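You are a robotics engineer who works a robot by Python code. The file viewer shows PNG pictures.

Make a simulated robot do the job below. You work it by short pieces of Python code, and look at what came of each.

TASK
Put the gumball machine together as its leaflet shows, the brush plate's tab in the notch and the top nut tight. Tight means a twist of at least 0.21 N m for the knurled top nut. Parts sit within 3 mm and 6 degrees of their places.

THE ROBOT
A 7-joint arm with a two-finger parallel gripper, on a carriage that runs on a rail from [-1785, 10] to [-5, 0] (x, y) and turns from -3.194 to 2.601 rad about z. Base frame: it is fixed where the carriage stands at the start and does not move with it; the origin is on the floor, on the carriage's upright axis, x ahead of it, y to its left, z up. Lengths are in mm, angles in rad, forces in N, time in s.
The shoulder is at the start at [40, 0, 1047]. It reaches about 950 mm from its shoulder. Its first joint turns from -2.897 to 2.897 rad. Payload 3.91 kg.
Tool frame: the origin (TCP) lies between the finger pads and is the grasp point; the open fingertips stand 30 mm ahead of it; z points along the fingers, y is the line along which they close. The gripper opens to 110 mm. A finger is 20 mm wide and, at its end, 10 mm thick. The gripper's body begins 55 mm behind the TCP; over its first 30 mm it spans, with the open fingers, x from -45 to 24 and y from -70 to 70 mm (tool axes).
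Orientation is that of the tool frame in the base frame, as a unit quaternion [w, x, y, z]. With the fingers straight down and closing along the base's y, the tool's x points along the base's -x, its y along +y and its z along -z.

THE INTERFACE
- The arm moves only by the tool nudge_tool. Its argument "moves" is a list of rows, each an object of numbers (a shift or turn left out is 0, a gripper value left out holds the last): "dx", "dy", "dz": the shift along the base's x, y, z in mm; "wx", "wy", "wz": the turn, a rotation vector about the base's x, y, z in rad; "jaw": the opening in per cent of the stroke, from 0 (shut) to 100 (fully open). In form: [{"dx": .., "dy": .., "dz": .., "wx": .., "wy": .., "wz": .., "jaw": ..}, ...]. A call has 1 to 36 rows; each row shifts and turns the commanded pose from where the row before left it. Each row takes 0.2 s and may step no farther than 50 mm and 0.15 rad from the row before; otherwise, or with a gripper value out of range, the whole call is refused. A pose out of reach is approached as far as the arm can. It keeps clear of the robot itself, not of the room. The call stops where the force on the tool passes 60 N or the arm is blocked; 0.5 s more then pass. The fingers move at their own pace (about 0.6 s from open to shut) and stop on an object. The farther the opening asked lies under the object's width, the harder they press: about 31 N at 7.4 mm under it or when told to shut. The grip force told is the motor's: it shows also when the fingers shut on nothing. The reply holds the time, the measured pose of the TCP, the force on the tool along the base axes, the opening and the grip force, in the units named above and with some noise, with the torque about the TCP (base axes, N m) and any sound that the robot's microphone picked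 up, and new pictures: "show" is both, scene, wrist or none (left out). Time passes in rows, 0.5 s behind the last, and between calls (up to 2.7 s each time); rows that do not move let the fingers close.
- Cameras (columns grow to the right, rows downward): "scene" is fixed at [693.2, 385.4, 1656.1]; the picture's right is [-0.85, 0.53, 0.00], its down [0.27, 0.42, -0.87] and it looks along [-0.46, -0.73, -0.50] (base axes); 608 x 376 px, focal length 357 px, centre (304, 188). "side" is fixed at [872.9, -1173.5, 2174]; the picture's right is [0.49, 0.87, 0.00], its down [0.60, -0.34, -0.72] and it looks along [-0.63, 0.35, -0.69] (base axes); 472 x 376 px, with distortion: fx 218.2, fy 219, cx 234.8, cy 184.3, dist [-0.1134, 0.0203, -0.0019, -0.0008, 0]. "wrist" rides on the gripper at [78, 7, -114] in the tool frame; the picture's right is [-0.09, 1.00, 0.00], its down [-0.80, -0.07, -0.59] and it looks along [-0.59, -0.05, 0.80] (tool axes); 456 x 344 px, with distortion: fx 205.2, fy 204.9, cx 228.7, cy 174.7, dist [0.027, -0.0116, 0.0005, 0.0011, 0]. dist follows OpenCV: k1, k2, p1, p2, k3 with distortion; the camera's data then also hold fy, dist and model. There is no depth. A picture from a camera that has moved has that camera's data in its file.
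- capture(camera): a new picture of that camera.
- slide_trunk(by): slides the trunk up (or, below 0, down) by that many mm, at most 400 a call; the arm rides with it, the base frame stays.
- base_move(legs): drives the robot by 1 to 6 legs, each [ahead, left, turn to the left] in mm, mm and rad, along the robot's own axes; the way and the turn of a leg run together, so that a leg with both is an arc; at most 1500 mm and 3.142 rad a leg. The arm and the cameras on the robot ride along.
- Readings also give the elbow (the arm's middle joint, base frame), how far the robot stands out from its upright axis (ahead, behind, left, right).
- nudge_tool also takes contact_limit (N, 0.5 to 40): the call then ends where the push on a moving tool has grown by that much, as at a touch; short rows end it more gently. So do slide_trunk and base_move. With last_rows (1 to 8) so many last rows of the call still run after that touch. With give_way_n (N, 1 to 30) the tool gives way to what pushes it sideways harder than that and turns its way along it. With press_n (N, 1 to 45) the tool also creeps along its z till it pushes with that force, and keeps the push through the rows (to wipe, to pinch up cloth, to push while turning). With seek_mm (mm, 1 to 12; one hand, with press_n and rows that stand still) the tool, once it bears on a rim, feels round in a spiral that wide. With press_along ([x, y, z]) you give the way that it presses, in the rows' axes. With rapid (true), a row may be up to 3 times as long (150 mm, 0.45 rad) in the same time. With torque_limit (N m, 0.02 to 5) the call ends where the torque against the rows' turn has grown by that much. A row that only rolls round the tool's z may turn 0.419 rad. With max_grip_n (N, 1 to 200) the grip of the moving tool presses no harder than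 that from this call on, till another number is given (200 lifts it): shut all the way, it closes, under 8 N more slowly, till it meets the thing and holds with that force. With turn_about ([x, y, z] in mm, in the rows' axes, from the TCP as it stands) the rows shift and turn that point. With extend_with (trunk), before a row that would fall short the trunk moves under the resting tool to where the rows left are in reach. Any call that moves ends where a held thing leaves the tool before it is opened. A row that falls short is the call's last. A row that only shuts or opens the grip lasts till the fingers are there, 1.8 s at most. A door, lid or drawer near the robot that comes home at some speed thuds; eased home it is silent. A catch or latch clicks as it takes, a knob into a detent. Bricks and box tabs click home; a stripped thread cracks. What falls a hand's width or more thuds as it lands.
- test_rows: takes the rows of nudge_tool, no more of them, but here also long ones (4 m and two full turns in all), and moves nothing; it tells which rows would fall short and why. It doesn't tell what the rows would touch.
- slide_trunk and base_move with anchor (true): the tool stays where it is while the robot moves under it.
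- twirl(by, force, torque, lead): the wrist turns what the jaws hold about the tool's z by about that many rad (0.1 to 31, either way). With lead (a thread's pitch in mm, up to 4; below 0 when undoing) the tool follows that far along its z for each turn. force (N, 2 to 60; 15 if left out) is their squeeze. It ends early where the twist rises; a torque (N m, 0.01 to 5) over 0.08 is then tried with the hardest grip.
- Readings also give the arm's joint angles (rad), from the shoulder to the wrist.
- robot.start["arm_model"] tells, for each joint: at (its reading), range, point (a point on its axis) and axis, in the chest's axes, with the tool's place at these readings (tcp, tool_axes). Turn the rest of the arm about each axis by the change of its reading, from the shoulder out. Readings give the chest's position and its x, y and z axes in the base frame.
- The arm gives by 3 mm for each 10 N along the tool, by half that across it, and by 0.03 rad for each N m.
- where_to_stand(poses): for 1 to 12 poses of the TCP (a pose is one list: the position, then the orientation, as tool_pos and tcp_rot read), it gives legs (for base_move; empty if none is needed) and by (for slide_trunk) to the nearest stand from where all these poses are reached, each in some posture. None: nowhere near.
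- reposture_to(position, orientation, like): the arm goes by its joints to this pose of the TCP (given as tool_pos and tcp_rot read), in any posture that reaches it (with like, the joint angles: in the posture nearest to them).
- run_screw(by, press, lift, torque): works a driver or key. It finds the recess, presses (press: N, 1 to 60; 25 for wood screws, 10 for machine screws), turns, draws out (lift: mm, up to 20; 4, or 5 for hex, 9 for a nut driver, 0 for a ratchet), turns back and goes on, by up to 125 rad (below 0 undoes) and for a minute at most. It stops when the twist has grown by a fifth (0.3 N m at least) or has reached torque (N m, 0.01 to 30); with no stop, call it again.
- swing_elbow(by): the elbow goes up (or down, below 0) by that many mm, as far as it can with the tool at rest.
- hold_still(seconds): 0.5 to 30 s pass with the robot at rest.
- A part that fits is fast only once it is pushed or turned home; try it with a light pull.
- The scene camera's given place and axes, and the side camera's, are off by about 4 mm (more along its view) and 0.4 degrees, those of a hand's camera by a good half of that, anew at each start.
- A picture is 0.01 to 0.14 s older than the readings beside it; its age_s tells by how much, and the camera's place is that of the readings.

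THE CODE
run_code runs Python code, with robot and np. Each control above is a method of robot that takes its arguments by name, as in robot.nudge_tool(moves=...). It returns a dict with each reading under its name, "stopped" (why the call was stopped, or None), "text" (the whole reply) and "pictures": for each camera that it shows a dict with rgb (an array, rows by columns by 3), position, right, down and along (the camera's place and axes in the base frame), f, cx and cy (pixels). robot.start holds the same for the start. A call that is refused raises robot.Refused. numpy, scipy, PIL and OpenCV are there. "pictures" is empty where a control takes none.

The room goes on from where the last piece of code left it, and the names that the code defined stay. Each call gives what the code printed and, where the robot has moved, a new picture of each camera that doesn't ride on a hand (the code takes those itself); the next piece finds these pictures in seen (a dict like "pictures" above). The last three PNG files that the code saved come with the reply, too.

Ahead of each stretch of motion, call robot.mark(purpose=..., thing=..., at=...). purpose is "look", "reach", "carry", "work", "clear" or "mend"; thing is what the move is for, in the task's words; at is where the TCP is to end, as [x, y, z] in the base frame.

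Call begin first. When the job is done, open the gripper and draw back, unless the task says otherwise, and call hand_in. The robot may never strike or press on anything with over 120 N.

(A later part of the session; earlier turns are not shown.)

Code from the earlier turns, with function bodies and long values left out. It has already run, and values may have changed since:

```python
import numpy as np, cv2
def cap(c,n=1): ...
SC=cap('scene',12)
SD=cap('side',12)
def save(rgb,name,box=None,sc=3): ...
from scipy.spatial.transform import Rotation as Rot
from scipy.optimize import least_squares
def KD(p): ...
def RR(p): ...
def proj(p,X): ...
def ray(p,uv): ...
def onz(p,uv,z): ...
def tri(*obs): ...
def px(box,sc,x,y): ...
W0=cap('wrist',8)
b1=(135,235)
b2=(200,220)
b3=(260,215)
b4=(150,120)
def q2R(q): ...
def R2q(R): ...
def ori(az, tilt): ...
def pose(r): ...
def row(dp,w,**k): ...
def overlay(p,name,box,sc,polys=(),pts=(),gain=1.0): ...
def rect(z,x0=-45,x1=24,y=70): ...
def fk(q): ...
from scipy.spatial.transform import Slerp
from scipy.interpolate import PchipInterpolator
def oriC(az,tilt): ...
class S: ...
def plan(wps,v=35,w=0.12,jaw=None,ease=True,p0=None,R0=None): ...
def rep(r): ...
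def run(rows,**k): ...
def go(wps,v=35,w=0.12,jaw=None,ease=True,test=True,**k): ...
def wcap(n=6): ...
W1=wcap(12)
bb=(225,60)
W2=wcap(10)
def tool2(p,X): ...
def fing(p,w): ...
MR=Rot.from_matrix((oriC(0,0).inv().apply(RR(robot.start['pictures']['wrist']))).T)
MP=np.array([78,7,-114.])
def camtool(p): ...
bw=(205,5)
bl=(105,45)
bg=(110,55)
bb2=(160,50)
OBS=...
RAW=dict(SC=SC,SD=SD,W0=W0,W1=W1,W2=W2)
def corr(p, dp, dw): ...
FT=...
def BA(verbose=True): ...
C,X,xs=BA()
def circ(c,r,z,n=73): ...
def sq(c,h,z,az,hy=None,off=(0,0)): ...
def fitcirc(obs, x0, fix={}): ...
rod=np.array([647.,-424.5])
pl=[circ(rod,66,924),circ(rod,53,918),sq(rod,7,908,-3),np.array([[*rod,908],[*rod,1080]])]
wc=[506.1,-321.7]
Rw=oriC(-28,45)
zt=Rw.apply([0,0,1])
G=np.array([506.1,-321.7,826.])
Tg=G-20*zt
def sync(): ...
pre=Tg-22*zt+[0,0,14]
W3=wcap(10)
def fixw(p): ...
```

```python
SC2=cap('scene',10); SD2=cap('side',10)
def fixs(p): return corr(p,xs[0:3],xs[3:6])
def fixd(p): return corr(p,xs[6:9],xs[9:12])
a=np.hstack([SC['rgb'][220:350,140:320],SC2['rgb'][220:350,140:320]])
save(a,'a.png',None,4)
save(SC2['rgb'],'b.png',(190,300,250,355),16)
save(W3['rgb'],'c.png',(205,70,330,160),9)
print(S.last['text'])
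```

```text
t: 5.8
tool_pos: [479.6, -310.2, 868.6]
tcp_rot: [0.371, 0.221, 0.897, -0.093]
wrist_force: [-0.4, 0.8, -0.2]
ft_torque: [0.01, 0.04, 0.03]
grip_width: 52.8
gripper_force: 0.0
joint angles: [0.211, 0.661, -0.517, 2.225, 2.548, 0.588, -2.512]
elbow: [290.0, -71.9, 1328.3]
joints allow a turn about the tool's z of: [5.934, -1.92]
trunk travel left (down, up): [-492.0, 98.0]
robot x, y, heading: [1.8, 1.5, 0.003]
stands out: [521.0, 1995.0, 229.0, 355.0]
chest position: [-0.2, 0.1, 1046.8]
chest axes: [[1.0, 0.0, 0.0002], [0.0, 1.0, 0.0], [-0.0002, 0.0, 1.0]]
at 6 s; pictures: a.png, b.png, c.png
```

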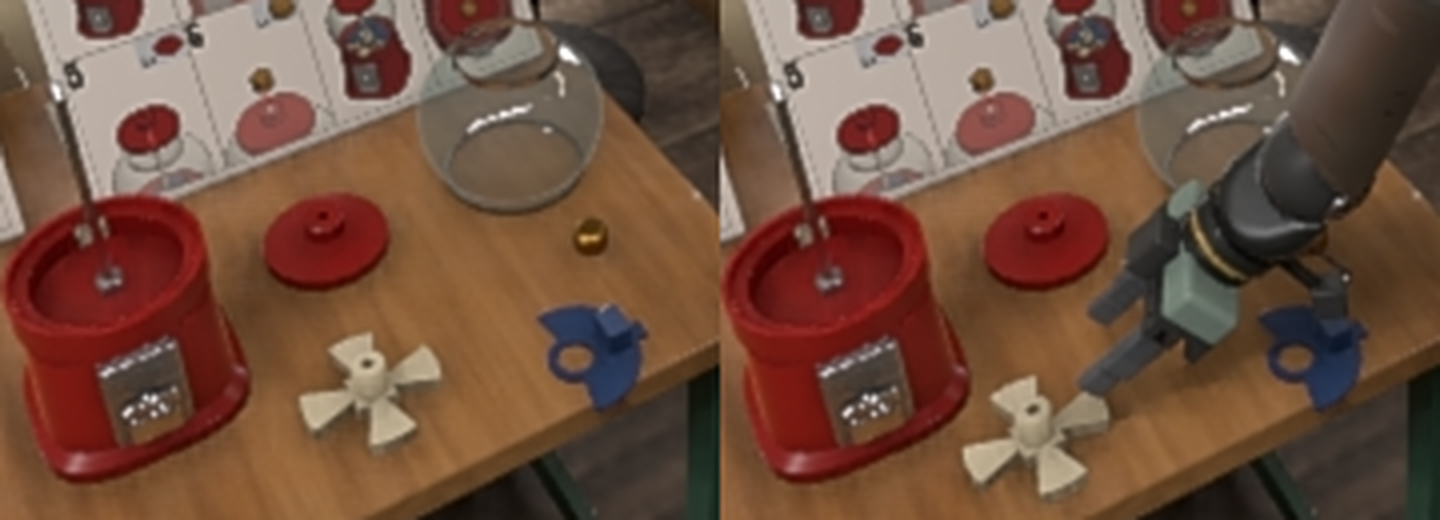

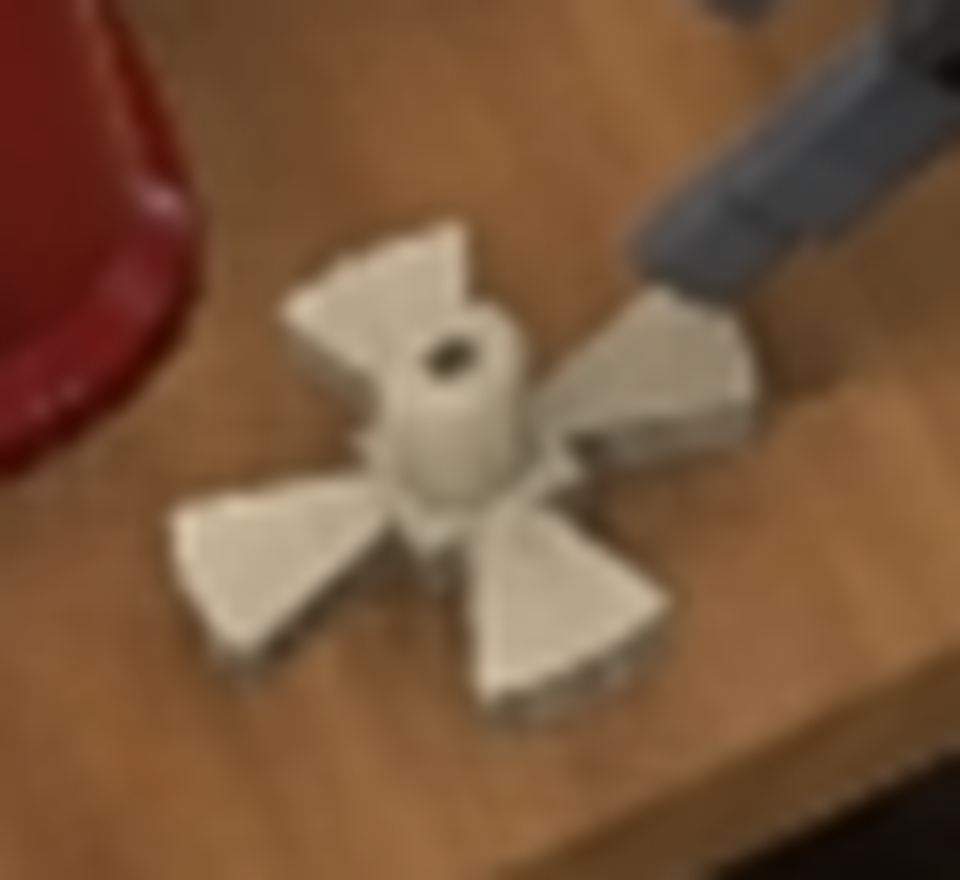

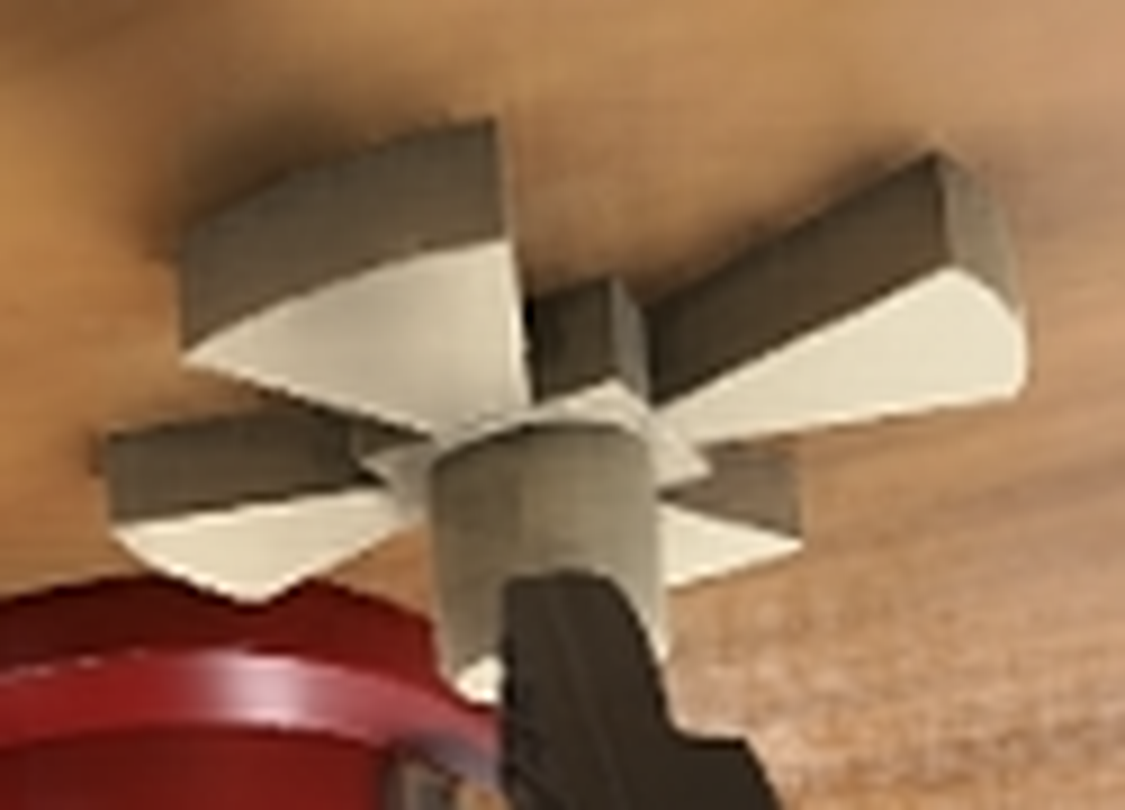

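```python
bc=(205,70);bs=(190,300)
RAW['W3']=W3
OBS.update({
'u1':[('W3',px(bc,9,183,362))and('W3',px(bc,9,183,362)),('SC',px(bs,16,690,278))],
})
del OBS['u1']
obs=[('W3',197-177.3+180,810,px(bc,9,183,362)),]
def wheelpts(x):
    # order v1..v8
    ang=np.radians(np.array([199.6,160.4,109.6,70.4,19.6,-19.6,-70.4,-109.6])+x[2])
    return np.c_[x[0]+50.6*np.cos(ang),x[1]+50.6*np.sin(ang),np.full(8,x[3])]
w3={0:(183,362),1:(510,240),2:(953,266),3:(1020,393),4:(803,546),6:(250,602),7:(110,526)}
s2={1:(755,398),3:(485,702),2:(670,600),4:(240,657),5:(170,515),6:(280,315),7:(462,220)}
def f(x,use=(1,1)):
    P=wheelpts(x);r=[]
    if use[0]: r+=[proj(fixw(W3),P[i])[0]-px(bc,9,*u) for i,u in w3.items()]
    if use[1]: r+=[proj(fixs(SC2),P[i])[0]-px(bs,16,*u) for i,u in s2.items()]+[proj(fixs(SC2),[x[0],x[1],x[3]+24])[0]-px(bs,16,453,356)]
    return np.concatenate(r)
for use in ((1,1),(1,0)):
    s=least_squares(f,[540,-300,-3,810],args=(use,)); print(s.x,np.round(s.fun,1))
    if use==(1,1): wx=s.x
print(onz(fixs(SC2),px(bs,16,453,356),834))
# path IK for joint speeds
def ikpath(rows,q=None):
    q=np.array(S.last['joint angles'] if q is None else q,float);out=[q.copy()]
    p,R,_,_=fk(q); CR=Rot.from_matrix(np.array(S.last['chest axes']).T)
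    for r in rows:
        for k in range(3):
            p=p+CR.inv().apply([r['dx'],r['dy'],r['dz']])/3;R=Rot.from_rotvec(CR.inv().apply([r['wx'],r['wy'],r['wz']])/3)*R
            for it in range(3):
                pp,RR_,pts,axs=fk(q)
                J=np.vstack([np.cross(axs,pp-pts).T/300,axs.T]);e=np.r_[(p-pp)/300,(R*RR_.inv()).as_rotvec()]
                q=q+J.T@np.linalg.solve(J@J.T+1e-4*np.eye(6),e)
        out.append(q.copy())
    return np.array(out)
rows=plan([(pre,Rw)],p0=np.array([420,-323.5,1007]),R0=oriC(-24,32))
print(ikpath(rows,[0.426, 0.227, -0.396, 2.154, 0.866, 0.368, -1.122]))
```

```text
[ 554.06 -306.53    1.25  811.92] [-0.5 -0.7 -0.1 -0.4  0.9 -0.3  0.5 -0.1  0.5 -0.2  0.6 -0.2 -0.4  0.2 -0.2 -1.  -0.9 -0.9 -0.7 -0.6 -0.7 -0.9 -0.5 -1.  -0.6 -1.1 -0.8 -0.5 -0.7
 -0.5]
[ 555.69 -307.31    1.04  811.35] [-0.1 -0.5 -0.1  0.1  0.2  0.2 -0.2  0.2  0.  -0.1  0.5 -0.2 -0.2  0.2]
[ 552.59 -305.48  834.  ]
[[ 0.43  0.23 -0.4   2.15  0.87  0.37 -1.12]
 [ 0.48  0.25 -0.33  2.17  1.01  0.31 -1.25]
 [ 0.63  0.31 -0.13  2.2   1.43  0.21 -1.66]
 [ 0.6   0.38 -0.14  2.22  2.07  0.24 -2.26]
 [ 0.44  0.47 -0.3   2.23  2.37  0.36 -2.49]
 [ 0.34  0.57 -0.37  2.23  2.55  0.49 -2.59]
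 [ 0.31  0.62 -0.39  2.23  2.62  0.54 -2.62]]
at 6 s; pictures: none, as the robot has not moved
```

```python
def speeds(rows):
    Q=ikpath(rows); return np.abs(np.diff(Q,axis=0)).max(),Q
def go(wps,v=35,w=0.12,jaw=None,ease=True,test=True,qmax=0.16,extra=(),**k):
    while True:
        rows=plan(wps,v,w,jaw,ease); m,Q=speeds(rows)
        if m<=qmax or len(rows)>=33-len(extra): break
        v*=0.88;w*=0.88
    rows=rows+list(extra)
    print('rows',len(rows),'qstep',round(m,2),'qend',Q[-1])
    if test:
        t=robot.test_rows(moves=rows)['text']
        if 'every row' not in t: print('NOT RUN',t); return None
    return run(rows,**k)
S.p=camtool(W3)[0]*0.7+0.3*W3['tp']
wc=np.array([554.8,-306.9]); G=np.array([*wc,827.5]); Tg=G-20*zt
hw=np.array([np.cos(np.radians(-28)),np.sin(np.radians(-28)),0])
robot.mark(purpose='reach',thing='wheel',at=Tg.tolist())
go([(Tg-32*hw+[0,0,18],Rw),(Tg,Rw)],v=14)
W4=wcap(8); print(camtool(W4)[0]-S.p)
overlay(fixw(W4),'a.png',(130,60,330,220),5,[circ(wc,50.6,811),circ(wc,11.7,835),circ(wc,11.7,811)])
```

```text
rows 7 qstep 0.04 qend [ 0.16  0.78 -0.47  2.07  2.64  0.52 -2.48]
t 7.5 stopped None pos [ 542.1 -298.6  842.5] err [-0.21  1.66  0.86] rerr [-0.24  0.12  0.21] F [0.7, -0.3, 0.1] T [-0.01, 0.0, 0.0] w 52.8 gf 0.2 q [0.099, 0.799, -0.543, 2.068, 2.592, 0.538, -2.393] trunk [-492.0, 98.0]
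    ["joints allow a turn about the tool's z of: [5.76, -1.92]"]
[-0.97  0.53  1.81]
at 7 s; pictures: scene, side, a.png
```

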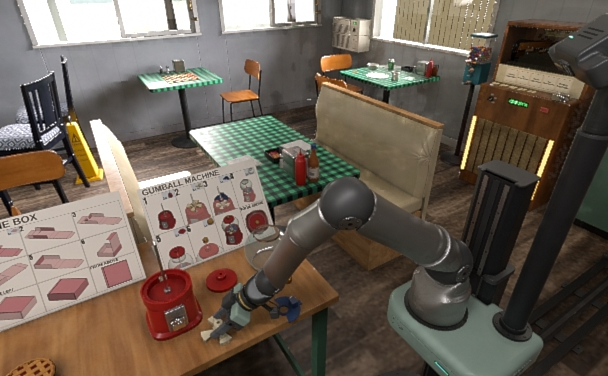

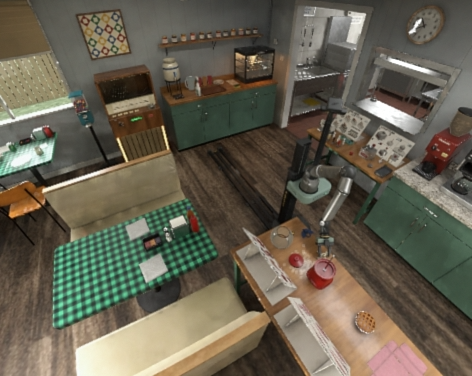

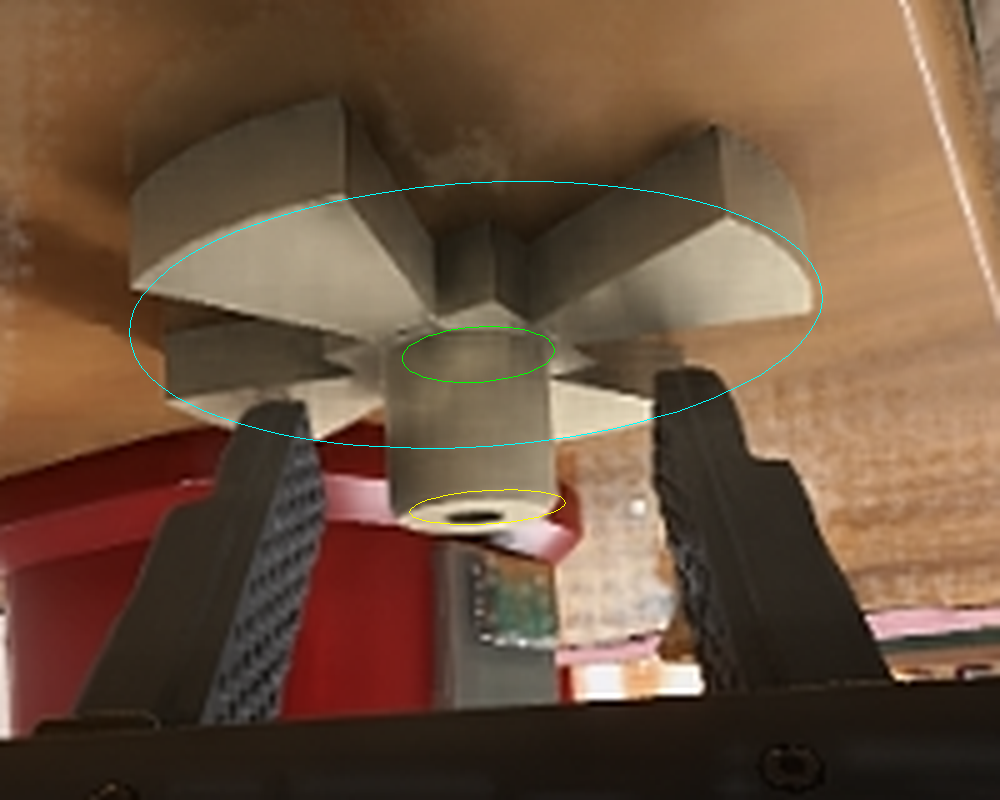

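```python
yt=Rw.apply([0,1,0])
run([row(-2*yt+[0,0,-0.5],[0,0,0],jaw=30),dict(jaw=0)])
W5=wcap(8); print(camtool(W5)[0]-S.p)
save(W5['rgb'],'a.png',(140,65,310,200),6)
```

```text
t 8.1 stopped None pos [ 541.6 -301.7  840.5] err [ 0.23  0.33 -0.64] rerr [-0.24  0.12  0.21] F [0.0, -0.2, 0.1] T [-0.06, 0.01, 0.01] w 24.0 gf 31.0 q [0.105, 0.803, -0.543, 2.065, 2.585, 0.541, -2.391] trunk [-492.0, 98.0]
    ["joints allow a turn about the tool's z of: [5.76, -1.92]"]
[0.41 0.26 0.63]
at 8 s; pictures: scene, side, a.png
```

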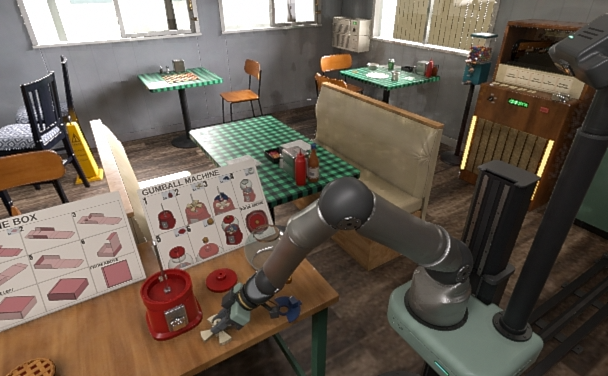

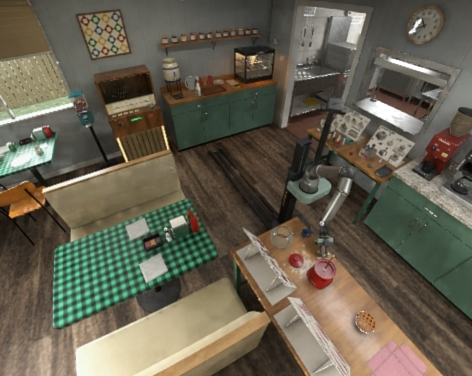

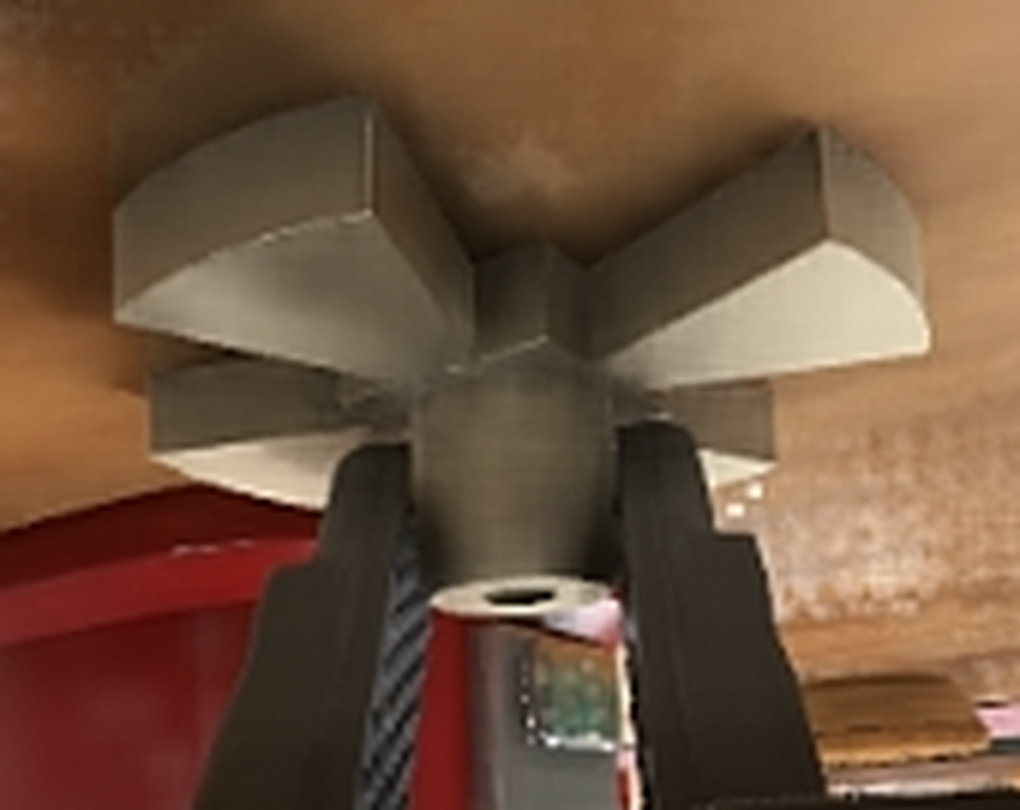

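```python
def toolcam(p):
    # the picture with its camera given in the tool frame (mount corrected)
    q=dict(p);q['position']=MP.copy();M=MR.as_matrix();q['right'],q['down'],q['along']=M.T
    return corr(q,xs[12:15],xs[15:18])
b5=(140,65)
wobs=[(0,0,(116,319)),(0,1,(114,211)),(1,0,(371,212)),(1,1,(366,95)),(2,0,(829,240)),(2,1,(822,128)),(3,0,(930,349)),(4,0,(777,466)),(7,0,(151,455)),(7,1,(150,375))]
def fitwheel(p,wobs,hole,b,sc):
    tc=toolcam(p)
    def f(x):
        P=wheelpts([0,0,0,0]);Rr=Rot.from_rotvec(x[3:6]);r=[]
        for i,bot,u in wobs:
            r.append(proj(tc,Rw.inv().apply(Rr.apply(P[i]-[0,0,bot*x[6]])+x[:3]))[0]-px(b,sc,*u))
        r.append(proj(tc,Rw.inv().apply(Rr.apply([0,0,x[7]])+x[:3]))[0]-px(b,sc,*hole))
        return np.concatenate(r)
    s=least_squares(f,[12,-6,-30,0,0,0,10,24]); print(s.x[:3],np.degrees(s.x[3:6]),s.x[6:],np.round(s.fun,1),'tool',Rw.inv().apply(s.x[:3])); return s.x
wf=fitwheel(W5,wobs,(521,597),b5,6)
def plan2(wps,v=35,w=0.12,qmax=0.14,jaw=None,N=120):
    ps=[S.p]+[np.array(a,float) for a,b in wps]; Rs=[S.R]+[b for a,b in wps]
    seg=[max(np.linalg.norm(ps[i+1]-ps[i])/v,(Rs[i+1]*Rs[i].inv()).magnitude()/w,1e-3) for i in range(len(wps))]
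    T=np.r_[0,np.cumsum(seg)]
    fp=PchipInterpolator(T,np.array(ps)) if len(wps)>1 else (lambda t: ps[0]+(ps[1]-ps[0])*t/T[-1])
    sl=Slerp(T,Rot.concatenate(Rs))
    def mk(ts):
        ts=np.clip(ts,0,T[-1]);PP=[fp(t) for t in ts];RRs=sl(ts)
        return [row(PP[i+1]-PP[i],(RRs[i+1]*RRs[i].inv()).as_rotvec()) for i in range(len(ts)-1)]
    ts=np.linspace(0,T[-1],N+1);d=mk(ts);Q=ikpath(d)
    c=np.array([max(np.linalg.norm([r['dx'],r['dy'],r['dz']])/v,np.linalg.norm([r['wx'],r['wy'],r['wz']])/w) for r in d])
    cq=np.abs(np.diff(Q,axis=0)).max(1)/qmax
    cq=np.max([np.roll(np.pad(cq,8,'edge'),k)[8:-8]*(1-abs(k)/16) for k in range(-8,9)],0)
    cs=np.r_[0,np.cumsum(np.maximum(c,cq))]
    n=min(36,max(1,int(np.ceil(cs[-1]))+(1 if cs[-1]>1.5 else 0)));wt=np.ones(n)
    if n>=3: wt[0]=wt[-1]=.5
    rows=mk(np.interp(np.r_[0,np.cumsum(wt)]/wt.sum()*cs[-1],cs,ts))
    if jaw is not None: rows[0]['jaw']=float(jaw)
    return rows,Q
def go(wps,v=35,w=0.12,jaw=None,qmax=0.14,extra=(),dry=False,**k):
    rows,Q=plan2(wps,v,w,qmax,jaw); rows=rows+list(extra)
    print('rows',len(rows),'qend',Q[-1],'qmin',Q.min(0),'qmax',Q.max(0),'min|q6|',np.abs(Q[:,5]).min().round(2))
    t=robot.test_rows(moves=rows)['text']
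    if 'every row' not in t or dry: print('NOT RUN',t); return None
    return run(rows,**k)
offw=Rw.inv().apply(wf[:3]-[0,0,wf[6]])  # wheel's bottom centre in the tool frame
Rp=oriC(-28-3-np.degrees(wf[5]),45)
def tcp_for(pt,R,off): return np.array(pt,float)-R.apply(off)
wb=S.p+Rw.apply(offw);print(wb)
wps=[(tcp_for(wb+[0,0,70],Rw,offw),Rw),(tcp_for([575,-332,1000],Rw,offw),Rw),(tcp_for([602,-368,1092],Rp,offw),Rp),(tcp_for([647,-424.3,1100],Rp,offw),Rp)]
go(wps,dry=True)
```

```text
[ 12.07  -6.7  -30.83] [ 0.6  -0.3   1.16] [11.4  24.75] [-0.3 -0.1 -0.   0.4  0.1  0.1  0.2 -0.4  0.3 -0.  -0.3  0.1 -0.3  0.2  0.2 -0.1  0.  -0.1  0.1 -0.   0.1 -0. ] tool [12.04 -0.25 31.56]
[ 553.44 -308.73  798.92]
rows 23 qend [ 1.16  0.69  0.91  1.33  2.25 -0.64 -2.65] qmin [ 0.1   0.4  -0.54  1.33  1.77 -0.64 -2.65] qmax [ 1.26  0.8   0.92  2.08  2.58  0.54 -1.87] min|q6| 0.01
NOT RUN every row is in reach
at 8 s; pictures: scene, side
```

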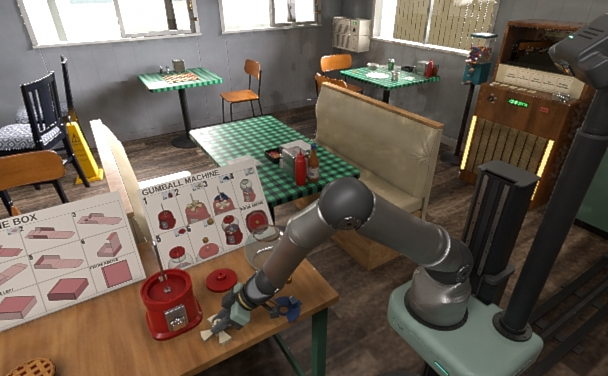

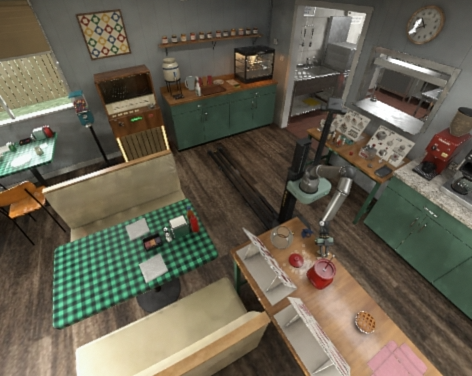

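```python
robot.mark(purpose='carry',thing='wheel',at=tcp_for([647,-424.5,899],Rp,offw).tolist())
wps=[(tcp_for(wb+[0,0,70],Rw,offw),Rw),(tcp_for([565,-320,1000],Rw,offw),Rw),(tcp_for([598,-363,1092],Rp,offw),Rp),(tcp_for([647,-424.3,1102],Rp,offw),Rp)]
go(wps,v=20,qmax=0.2)
W6=wcap(8); print(camtool(W6)[0]-S.p)
SC3=cap('scene',10)
save(W6['rgb'],'a.png',(130,0,330,200),5)
save(SC3['rgb'],'b.png',(120,195,200,275),12)
```

```text
rows 26 qend [ 1.16  0.69  0.9   1.32  2.26 -0.65 -2.66] qmin [ 0.1   0.37 -0.54  1.32  1.79 -0.65 -2.66] qmax [ 1.27  0.8   0.91  2.08  2.58  0.54 -1.89] min|q6| 0.02
t 13.8 stopped None pos [ 635.  -413.5 1144.8] err [-0.45  3.24  0.58] rerr [0.09 0.07 0.13] F [0.2, -0.1, -0.1] T [-0.01, 0.02, 0.01] w 24.0 gf 31.5 q [1.18, 0.702, 0.951, 1.33, 2.215, -0.661, -2.623] trunk [-492.0, 98.0]
    ["joints allow a turn about the tool's z of: [5.934, -0.524]"]
[0.16 2.01 1.15]
at 14 s; pictures: scene, side, a.png, b.png
```

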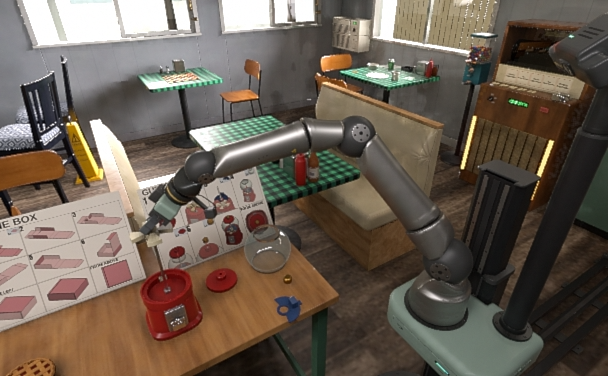

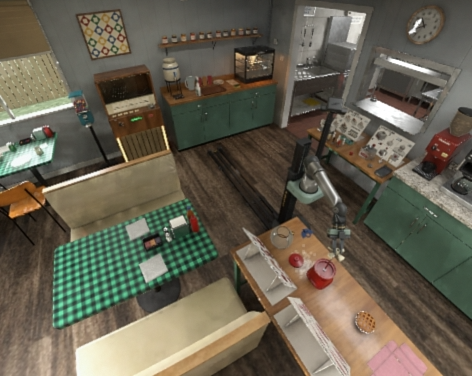

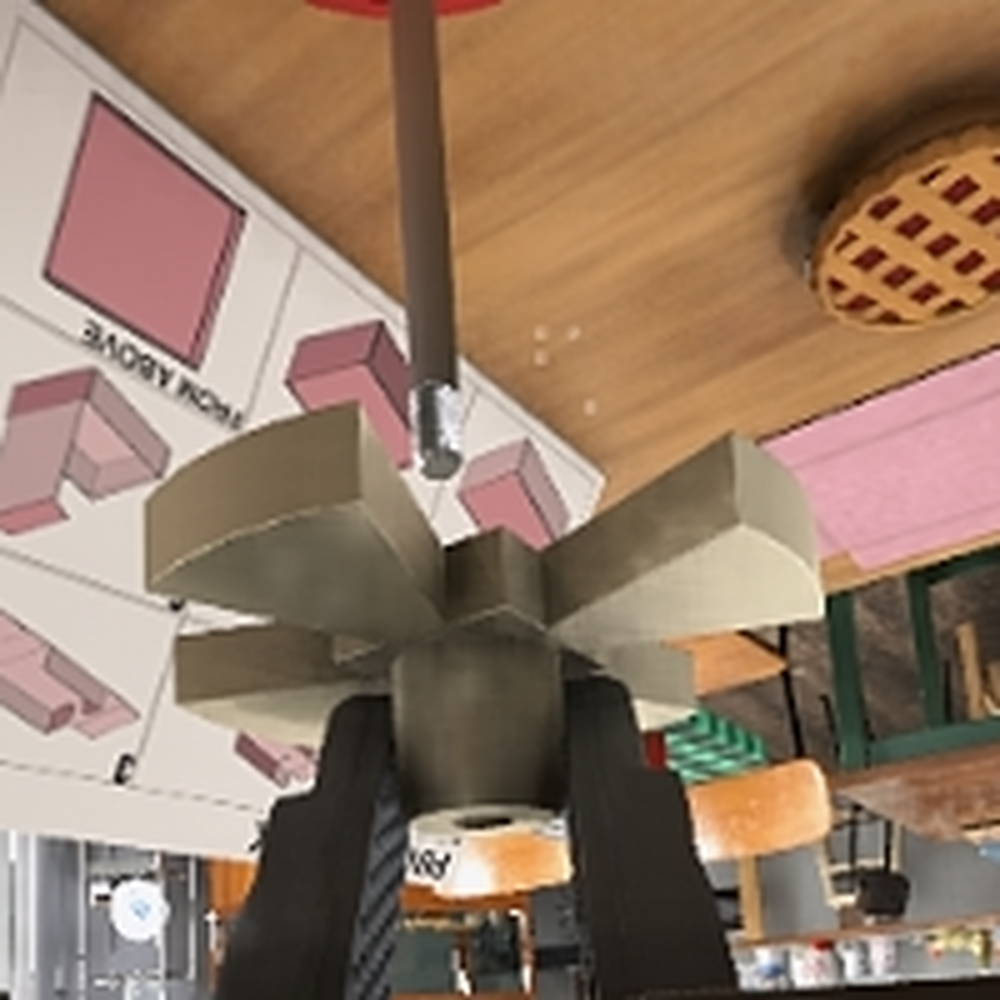

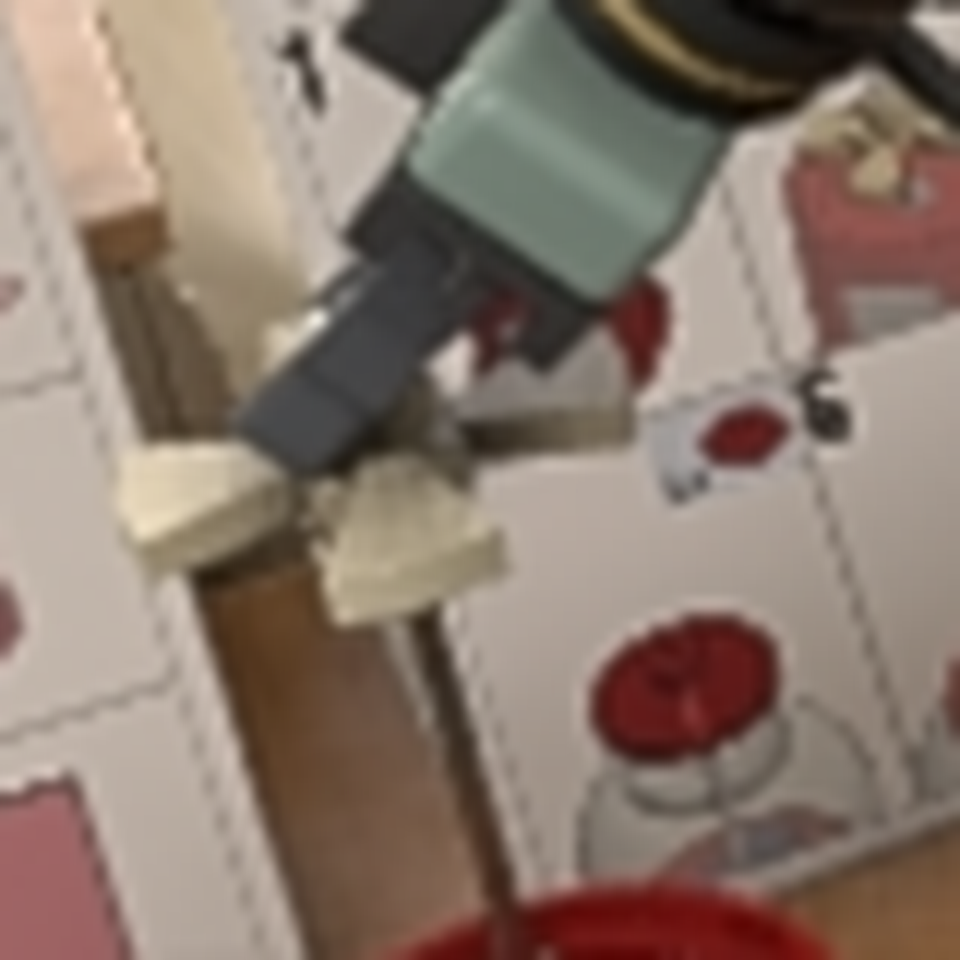

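```python
b6=(130,0)
RAW['W6']=W6
OBS['rodtop']=[('SC',px(b1,10,187,66)),('SD',px(b3,12,884,490)),('W6',px(b6,5,441,464))]
RAW.pop('W3',None)
C,X,xs2=BA(False); print(X['rodtop'],X['drive'],xs2[12:18],xs[12:18])
wobs6=[(0,0,(146,590)),(0,1,(146,500)),(1,0,(360,503)),(1,1,(358,404)),(2,0,(741,523)),(2,1,(733,432)),(3,0,(822,613)),(4,0,(696,711)),(7,0,(176,702)),(7,1,(176,638))]
wf6=fitwheel(W6,wobs6,(485,823),b6,5)
offw=Rw.inv().apply(wf6[:3]-Rot.from_rotvec(wf6[3:6]).apply([0,0,wf6[6]]))
tp,tR=camtool(W6); wb=tp+tR.apply(offw); print('wheel bottom',wb)
for z in (1076,1079,1082): print(onz(fixw(W6),px(b6,5,441,464),z))
# wheel in the scene picture
Rwh=tR*Rw.inv()*Rot.from_rotvec(wf6[3:6]); cw=tp+tR.apply(Rw.inv().apply(wf6[:3]))
P=wheelpts([0,0,0,0])
pl=[cw+Rwh.apply(np.array([[0,0,0],P[i],P[i+1],[0,0,0]])) for i in (0,2,4,6)]+[np.array([[*rod,908],[*rod,1080]])]
overlay(fixs(SC3),'b.png',(125,215,185,275),16,pl)
pl=[np.array([[*rod,908],[*rod,1080]]),np.array([wb+[0,0,36],wb-[0,0,150]]),circ(rod,3.5,1079),circ(rod,3.5,1065)]
overlay(fixw(W6),'a.png',(180,0,280,120),9,pl)
```

```text
[ 647.03 -425.93 1079.71] [ 647.24 -425.7   908.03] [ 1.33 -0.77 -0.3   0.   -0.    0.  ] [ 1.1  -0.52 -0.09  0.    0.    0.  ]
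[ 12.47  -6.99 -31.3 ] [ 0.52 -0.05  0.97] [11.32 25.19] [ 0.1 -0.1 -0.   0.6  0.2 -0.2 -0.2 -0.3  0.   0.1 -0.1 -0.  -0.1  0.3  0.2 -0.2  0.   0.1 -0.1 -0.3  0.  -0. ] tool [12.03 -0.32 32.24]
wheel bottom [ 647.64 -422.4  1102.75]
[ 652.6  -430.53 1076.  ]
[ 648.53 -427.53 1079.  ]
[ 644.45 -424.53 1082.  ]
at 14 s; pictures: b.png, a.png
```

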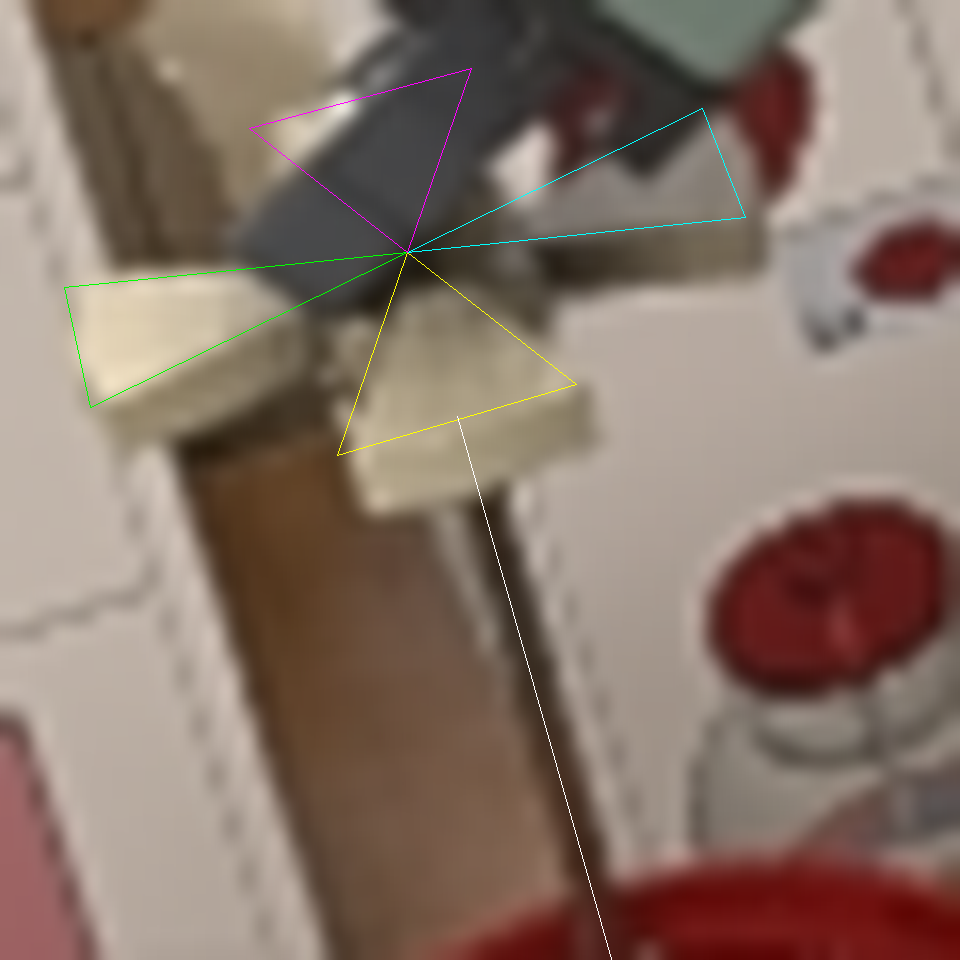

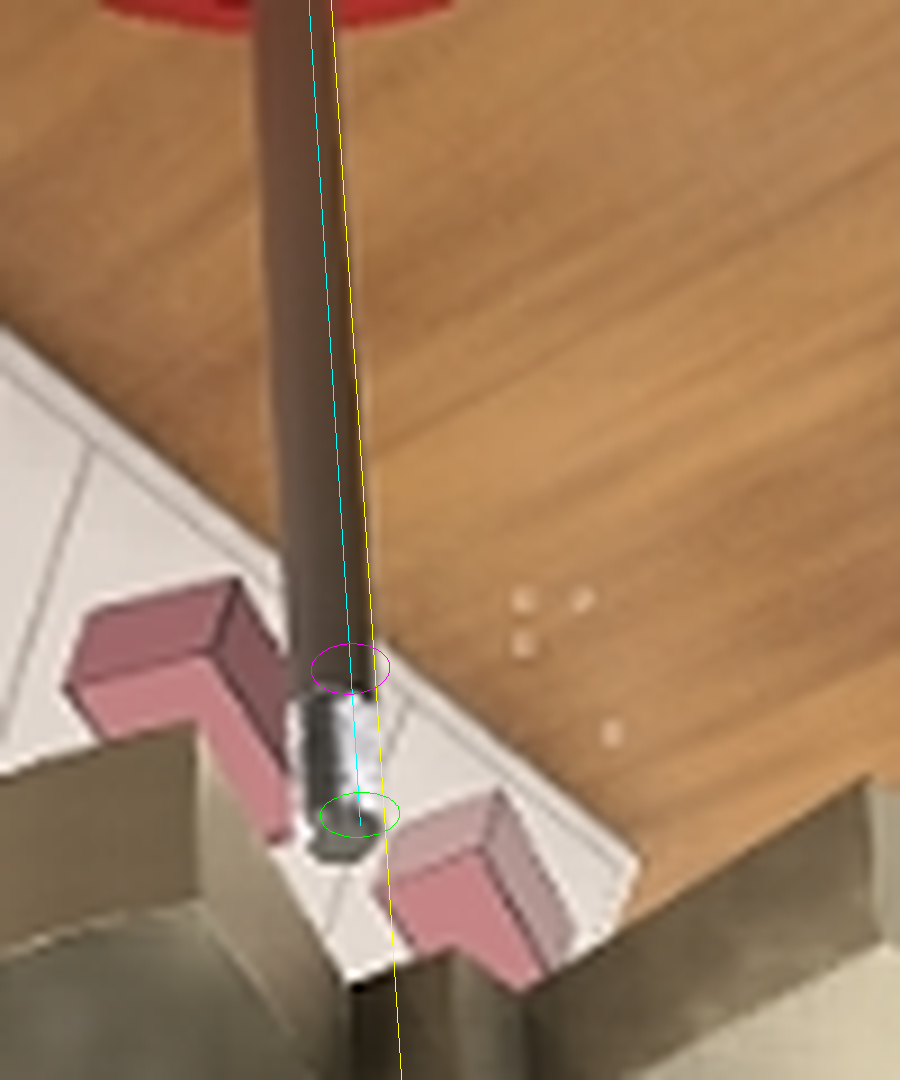

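```python
p1=S.p+[0.2,-4.4,-12]; p2=p1+[0,0,-52]
go([(p1,S.R),(p2,S.R)],v=6,contact_limit=4)
W7=wcap(8); tp,tR=camtool(W7); print(tp-S.p, tp+tR.apply(offw))
save(W7['rgb'],'a.png',(130,0,330,200),5)
```

```text
rows 12 qend [ 1.15  0.73  0.85  1.42  2.12 -0.52 -2.51] qmin [ 1.15  0.7   0.85  1.33  2.12 -0.66 -2.62] qmax [ 1.18  0.73  0.95  1.42  2.21 -0.52 -2.51] min|q6| 0.52
t 16.9 stopped None pos [ 634.8 -418.5 1082.1] err [-0.85  2.64  1.88] rerr [ 0.06 -0.04  0.14] F [-0.2, 0.4, -0.8] T [-0.01, 0.02, -0.02] w 24.0 gf 30.7 q [1.145, 0.728, 0.838, 1.422, 2.145, -0.518, -2.525] trunk [-492.0, 98.0]
    ["joints allow a turn about the tool's z of: [5.934, -0.524]"]
[-0.36  0.85  1.38] [ 647.3  -428.05 1038.99]
at 17 s; pictures: scene, side, a.png
```

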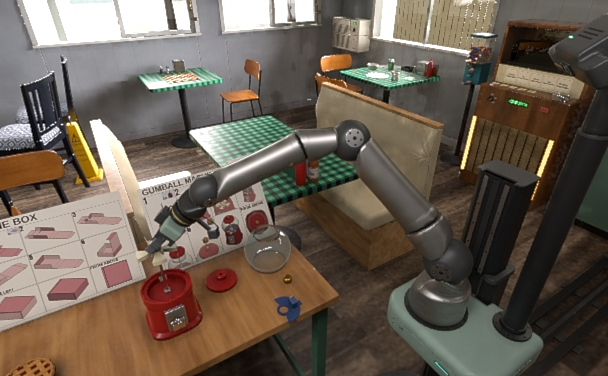

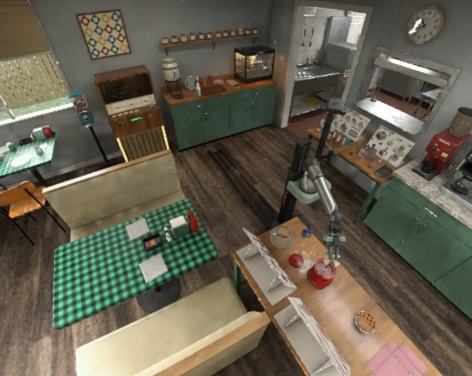

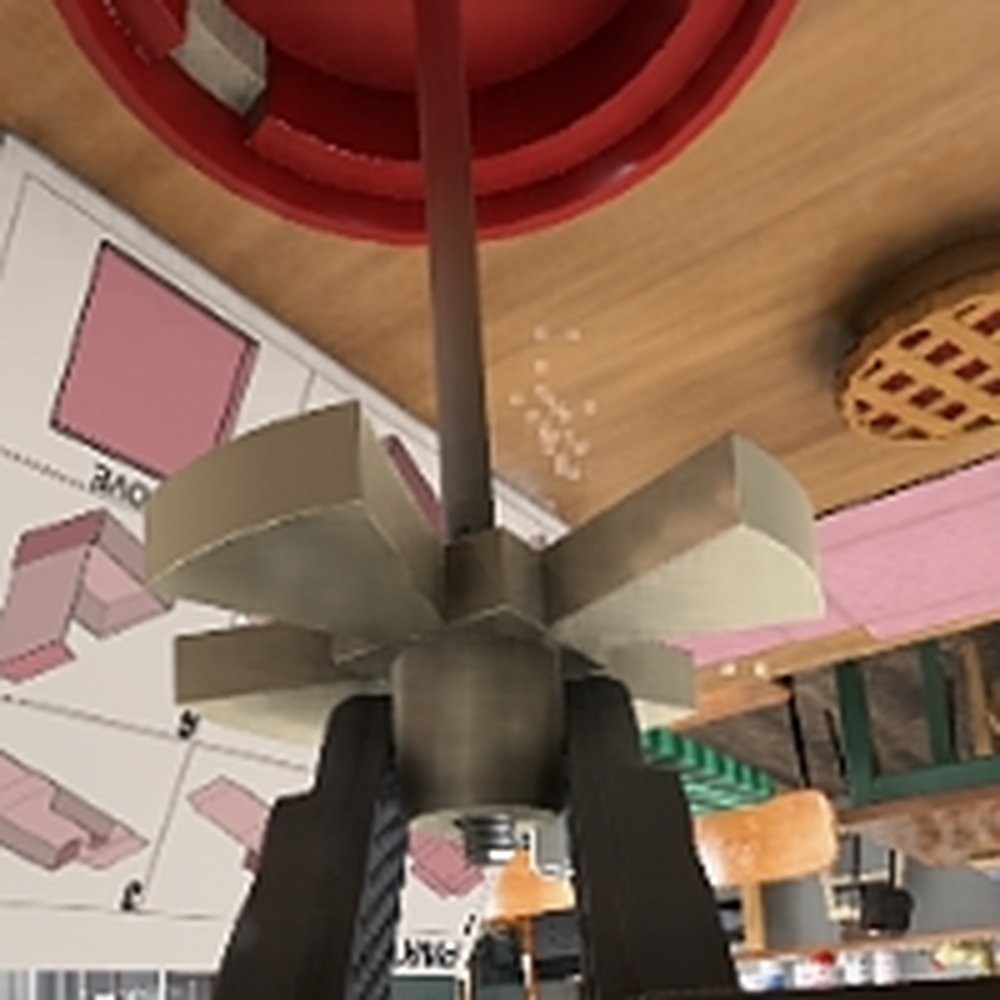

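```python
go([(S.p+[0,0,-68],S.R)],v=6,contact_limit=5)
W8=wcap(10); tp,tR=camtool(W8); print(tp-S.p, tp+tR.apply(offw))
save(W8['rgb'],'a.png',(140,0,310,120),7)
```

```text
rows 13 qend [ 1.07  0.76  0.69  1.5   2.02 -0.37 -2.36] qmin [ 1.07  0.73  0.69  1.42  2.02 -0.52 -2.52] qmax [ 1.15  0.76  0.84  1.5   2.15 -0.37 -2.36] min|q6| 0.37
t 20.2 stopped None pos [ 635.3 -420.2 1012. ] err [-0.35  0.94 -0.22] rerr [0.09 0.07 0.13] F [0.1, 0.4, 0.1] T [0.01, -0.01, 0.01] w 24.0 gf 30.6 q [1.075, 0.77, 0.698, 1.494, 2.0, -0.375, -2.349] trunk [-492.0, 98.0]
    ["joints allow a turn about the tool's z of: [5.934, -0.698]"]
[1.21 2.11 0.24] [ 648.92 -426.66  969.84]
at 20 s; pictures: scene, side, a.png
```

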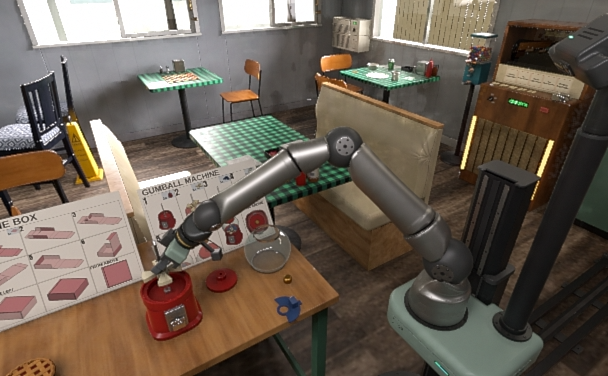

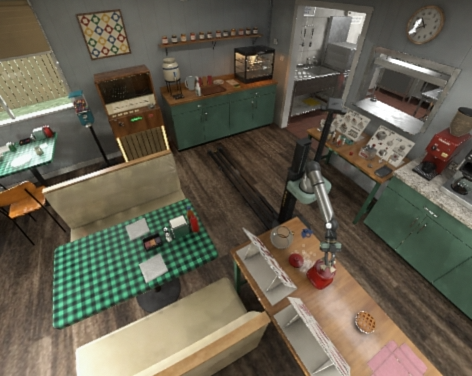

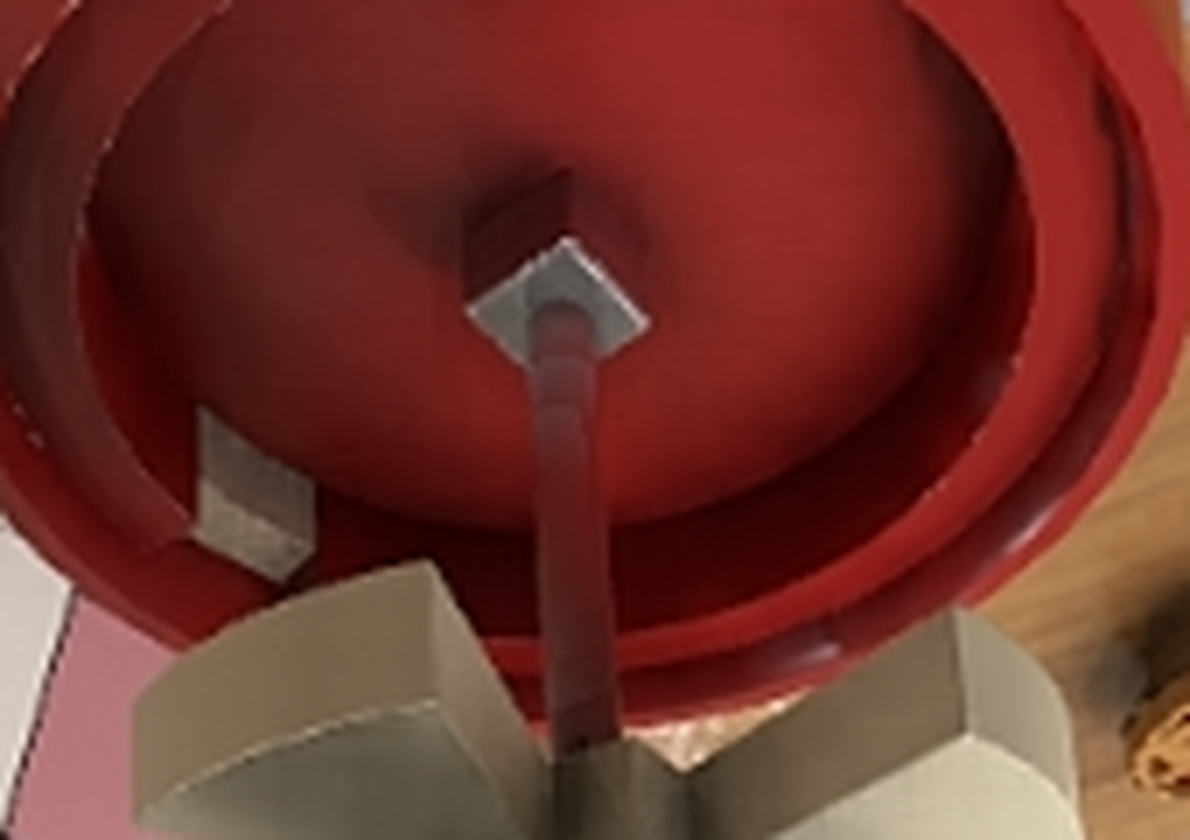

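```python
b8=(140,0);c8=fixw(W8)
def P8(x,y,z): return onz(c8,px(b8,7,x,y),z)
for z in (906,908,910):
    a,b,c=P8(467,312,z),P8(568,240,z),P8(651,322,z)
    print(z,(a+c)/2,np.linalg.norm(a-b),np.linalg.norm(c-b),np.degrees(np.arctan2(*(a-b)[[1,0]])),np.degrees(np.arctan2(*(c-b)[[1,0]])),np.degrees(np.arctan2(*(c-a)[[1,0]]))-45)
def pp(L): return [px(b8,7,*u) for u in L]
ledge=pp([(228,5),(150,75),(105,150),(78,260),(100,400),(150,480),(520,640),(700,620),(850,555),(940,480),(1015,365),(1035,250),(1005,130),(910,10)])
floor=pp([(330,488),(440,520),(620,522),(750,490),(870,420),(960,310)])
rimo=pp([(75,590),(180,655),(560,728),(750,708),(960,610),(1100,490),(1170,380)])
rimi=pp([(75,5),(10,100),(1060,5),(1130,110),(1160,230),(1140,380),(1060,500),(900,620),(700,685)])
for nm,L,x0 in (('ledge',ledge,[648,-427,916,53]),('floor',floor,[648,-427,899,53]),('rimo',rimo,[648,-427,924,67]),('rimi',rimi,[648,-427,924,63])):
    print(nm,fitcirc([(c8,L)],x0,{0:648.3}))
for z in (908,910,912): print(z,[P8(*u,z)-[648.3,-426.7,0] for u in [(200,477),(315,543),(283,583),(190,535)]])
print([P8(*u,899)-[648.3,-426.7,0] for u in [(198,404),(314,482),(565,168)]])
```

```text
906 [ 650.   -426.97  906.  ] 15.144642312832598 15.50265037525226 -88.50069850828702 1.7421337075726069 0.9542744698796497
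908 [ 648.11 -425.65  908.  ] 14.914257820116452 15.266819764751 -88.500698508287 1.7421337075724475 0.9542744698796071
910 [ 646.23 -424.33  910.  ] 14.683873327400134 15.030989154249632 -88.50069850828741 1.7421337075727295 0.9542744698794579
ledge (array([ 648.3 , -426.03,  916.44,   52.34]), np.float64(0.2541236203845557))
floor (array([ 648.3 , -425.13,  899.58,   51.37]), np.float64(0.3753298882887372))
rimo (array([ 648.3 , -426.2 ,  922.72,   68.47]), np.float64(0.3686628007416374))
rimi (array([ 648.3 , -425.49,  922.93,   63.05]), np.float64(0.9122737913591985))
908 [array([ -9.41, -51.7 , 908.  ]), array([  9.7 , -50.74, 908.  ]), array([ 13.04, -61.24, 908.  ]), array([ -2.73, -62.35, 908.  ])]
910 [array([-11.15, -49.57, 910.  ]), array([  7.66, -48.62, 910.  ]), array([ 10.95, -58.96, 910.  ]), array([ -4.58, -60.05, 910.  ])]
912 [array([-12.9 , -47.43, 912.  ]), array([  5.62, -46.5 , 912.  ]), array([  8.86, -56.68, 912.  ]), array([ -6.43, -57.75, 912.  ])]
[array([-10.66, -50.15, 899.  ]), array([  9.4 , -50.14, 899.  ]), array([ -7.71,   8.33, 899.  ])]
at 20 s; pictures: none, as the robot has not moved
```

```python
def about(p,R,ang,off,dz=0):
    ax=p+R.apply(off); Rn=Rot.from_euler('z',ang,degrees=True)*R
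    return ax-Rn.apply(off)+[0,0,dz],Rn
a=about(S.p,S.R,4.6,offw,-40); b=(a[0]+[0,0,-34],a[1])
go([a,b],v=5,contact_limit=6)
W9=wcap(10); tp,tR=camtool(W9); print(tp-S.p, tp+tR.apply(offw))
save(W9['rgb'],'a.png',(110,20,350,200),5)
```

```text
rows 16 qend [ 1.01  0.85  0.56  1.53  1.87 -0.2  -2.26] qmin [ 1.01  0.77  0.56  1.49  1.87 -0.38 -2.39] qmax [ 1.09  0.85  0.7   1.53  2.   -0.2  -2.26] min|q6| 0.2
t 23.8 stopped None pos [ 635.6 -419.6  941.9] err [0.54 2.53 3.68] rerr [-0.21  0.22 -0.25] F [0.4, -0.1, 3.8] T [-0.13, 0.1, 0.03] w 24.0 gf 31.0 q [1.002, 0.834, 0.541, 1.531, 1.88, -0.197, -2.26] trunk [-492.0, 98.0]
    ["joints allow a turn about the tool's z of: [6.109, -0.873]"]
[0.26 1.39 3.95] [ 647.75 -427.74  899.55]
at 24 s; pictures: scene, side, a.png
```

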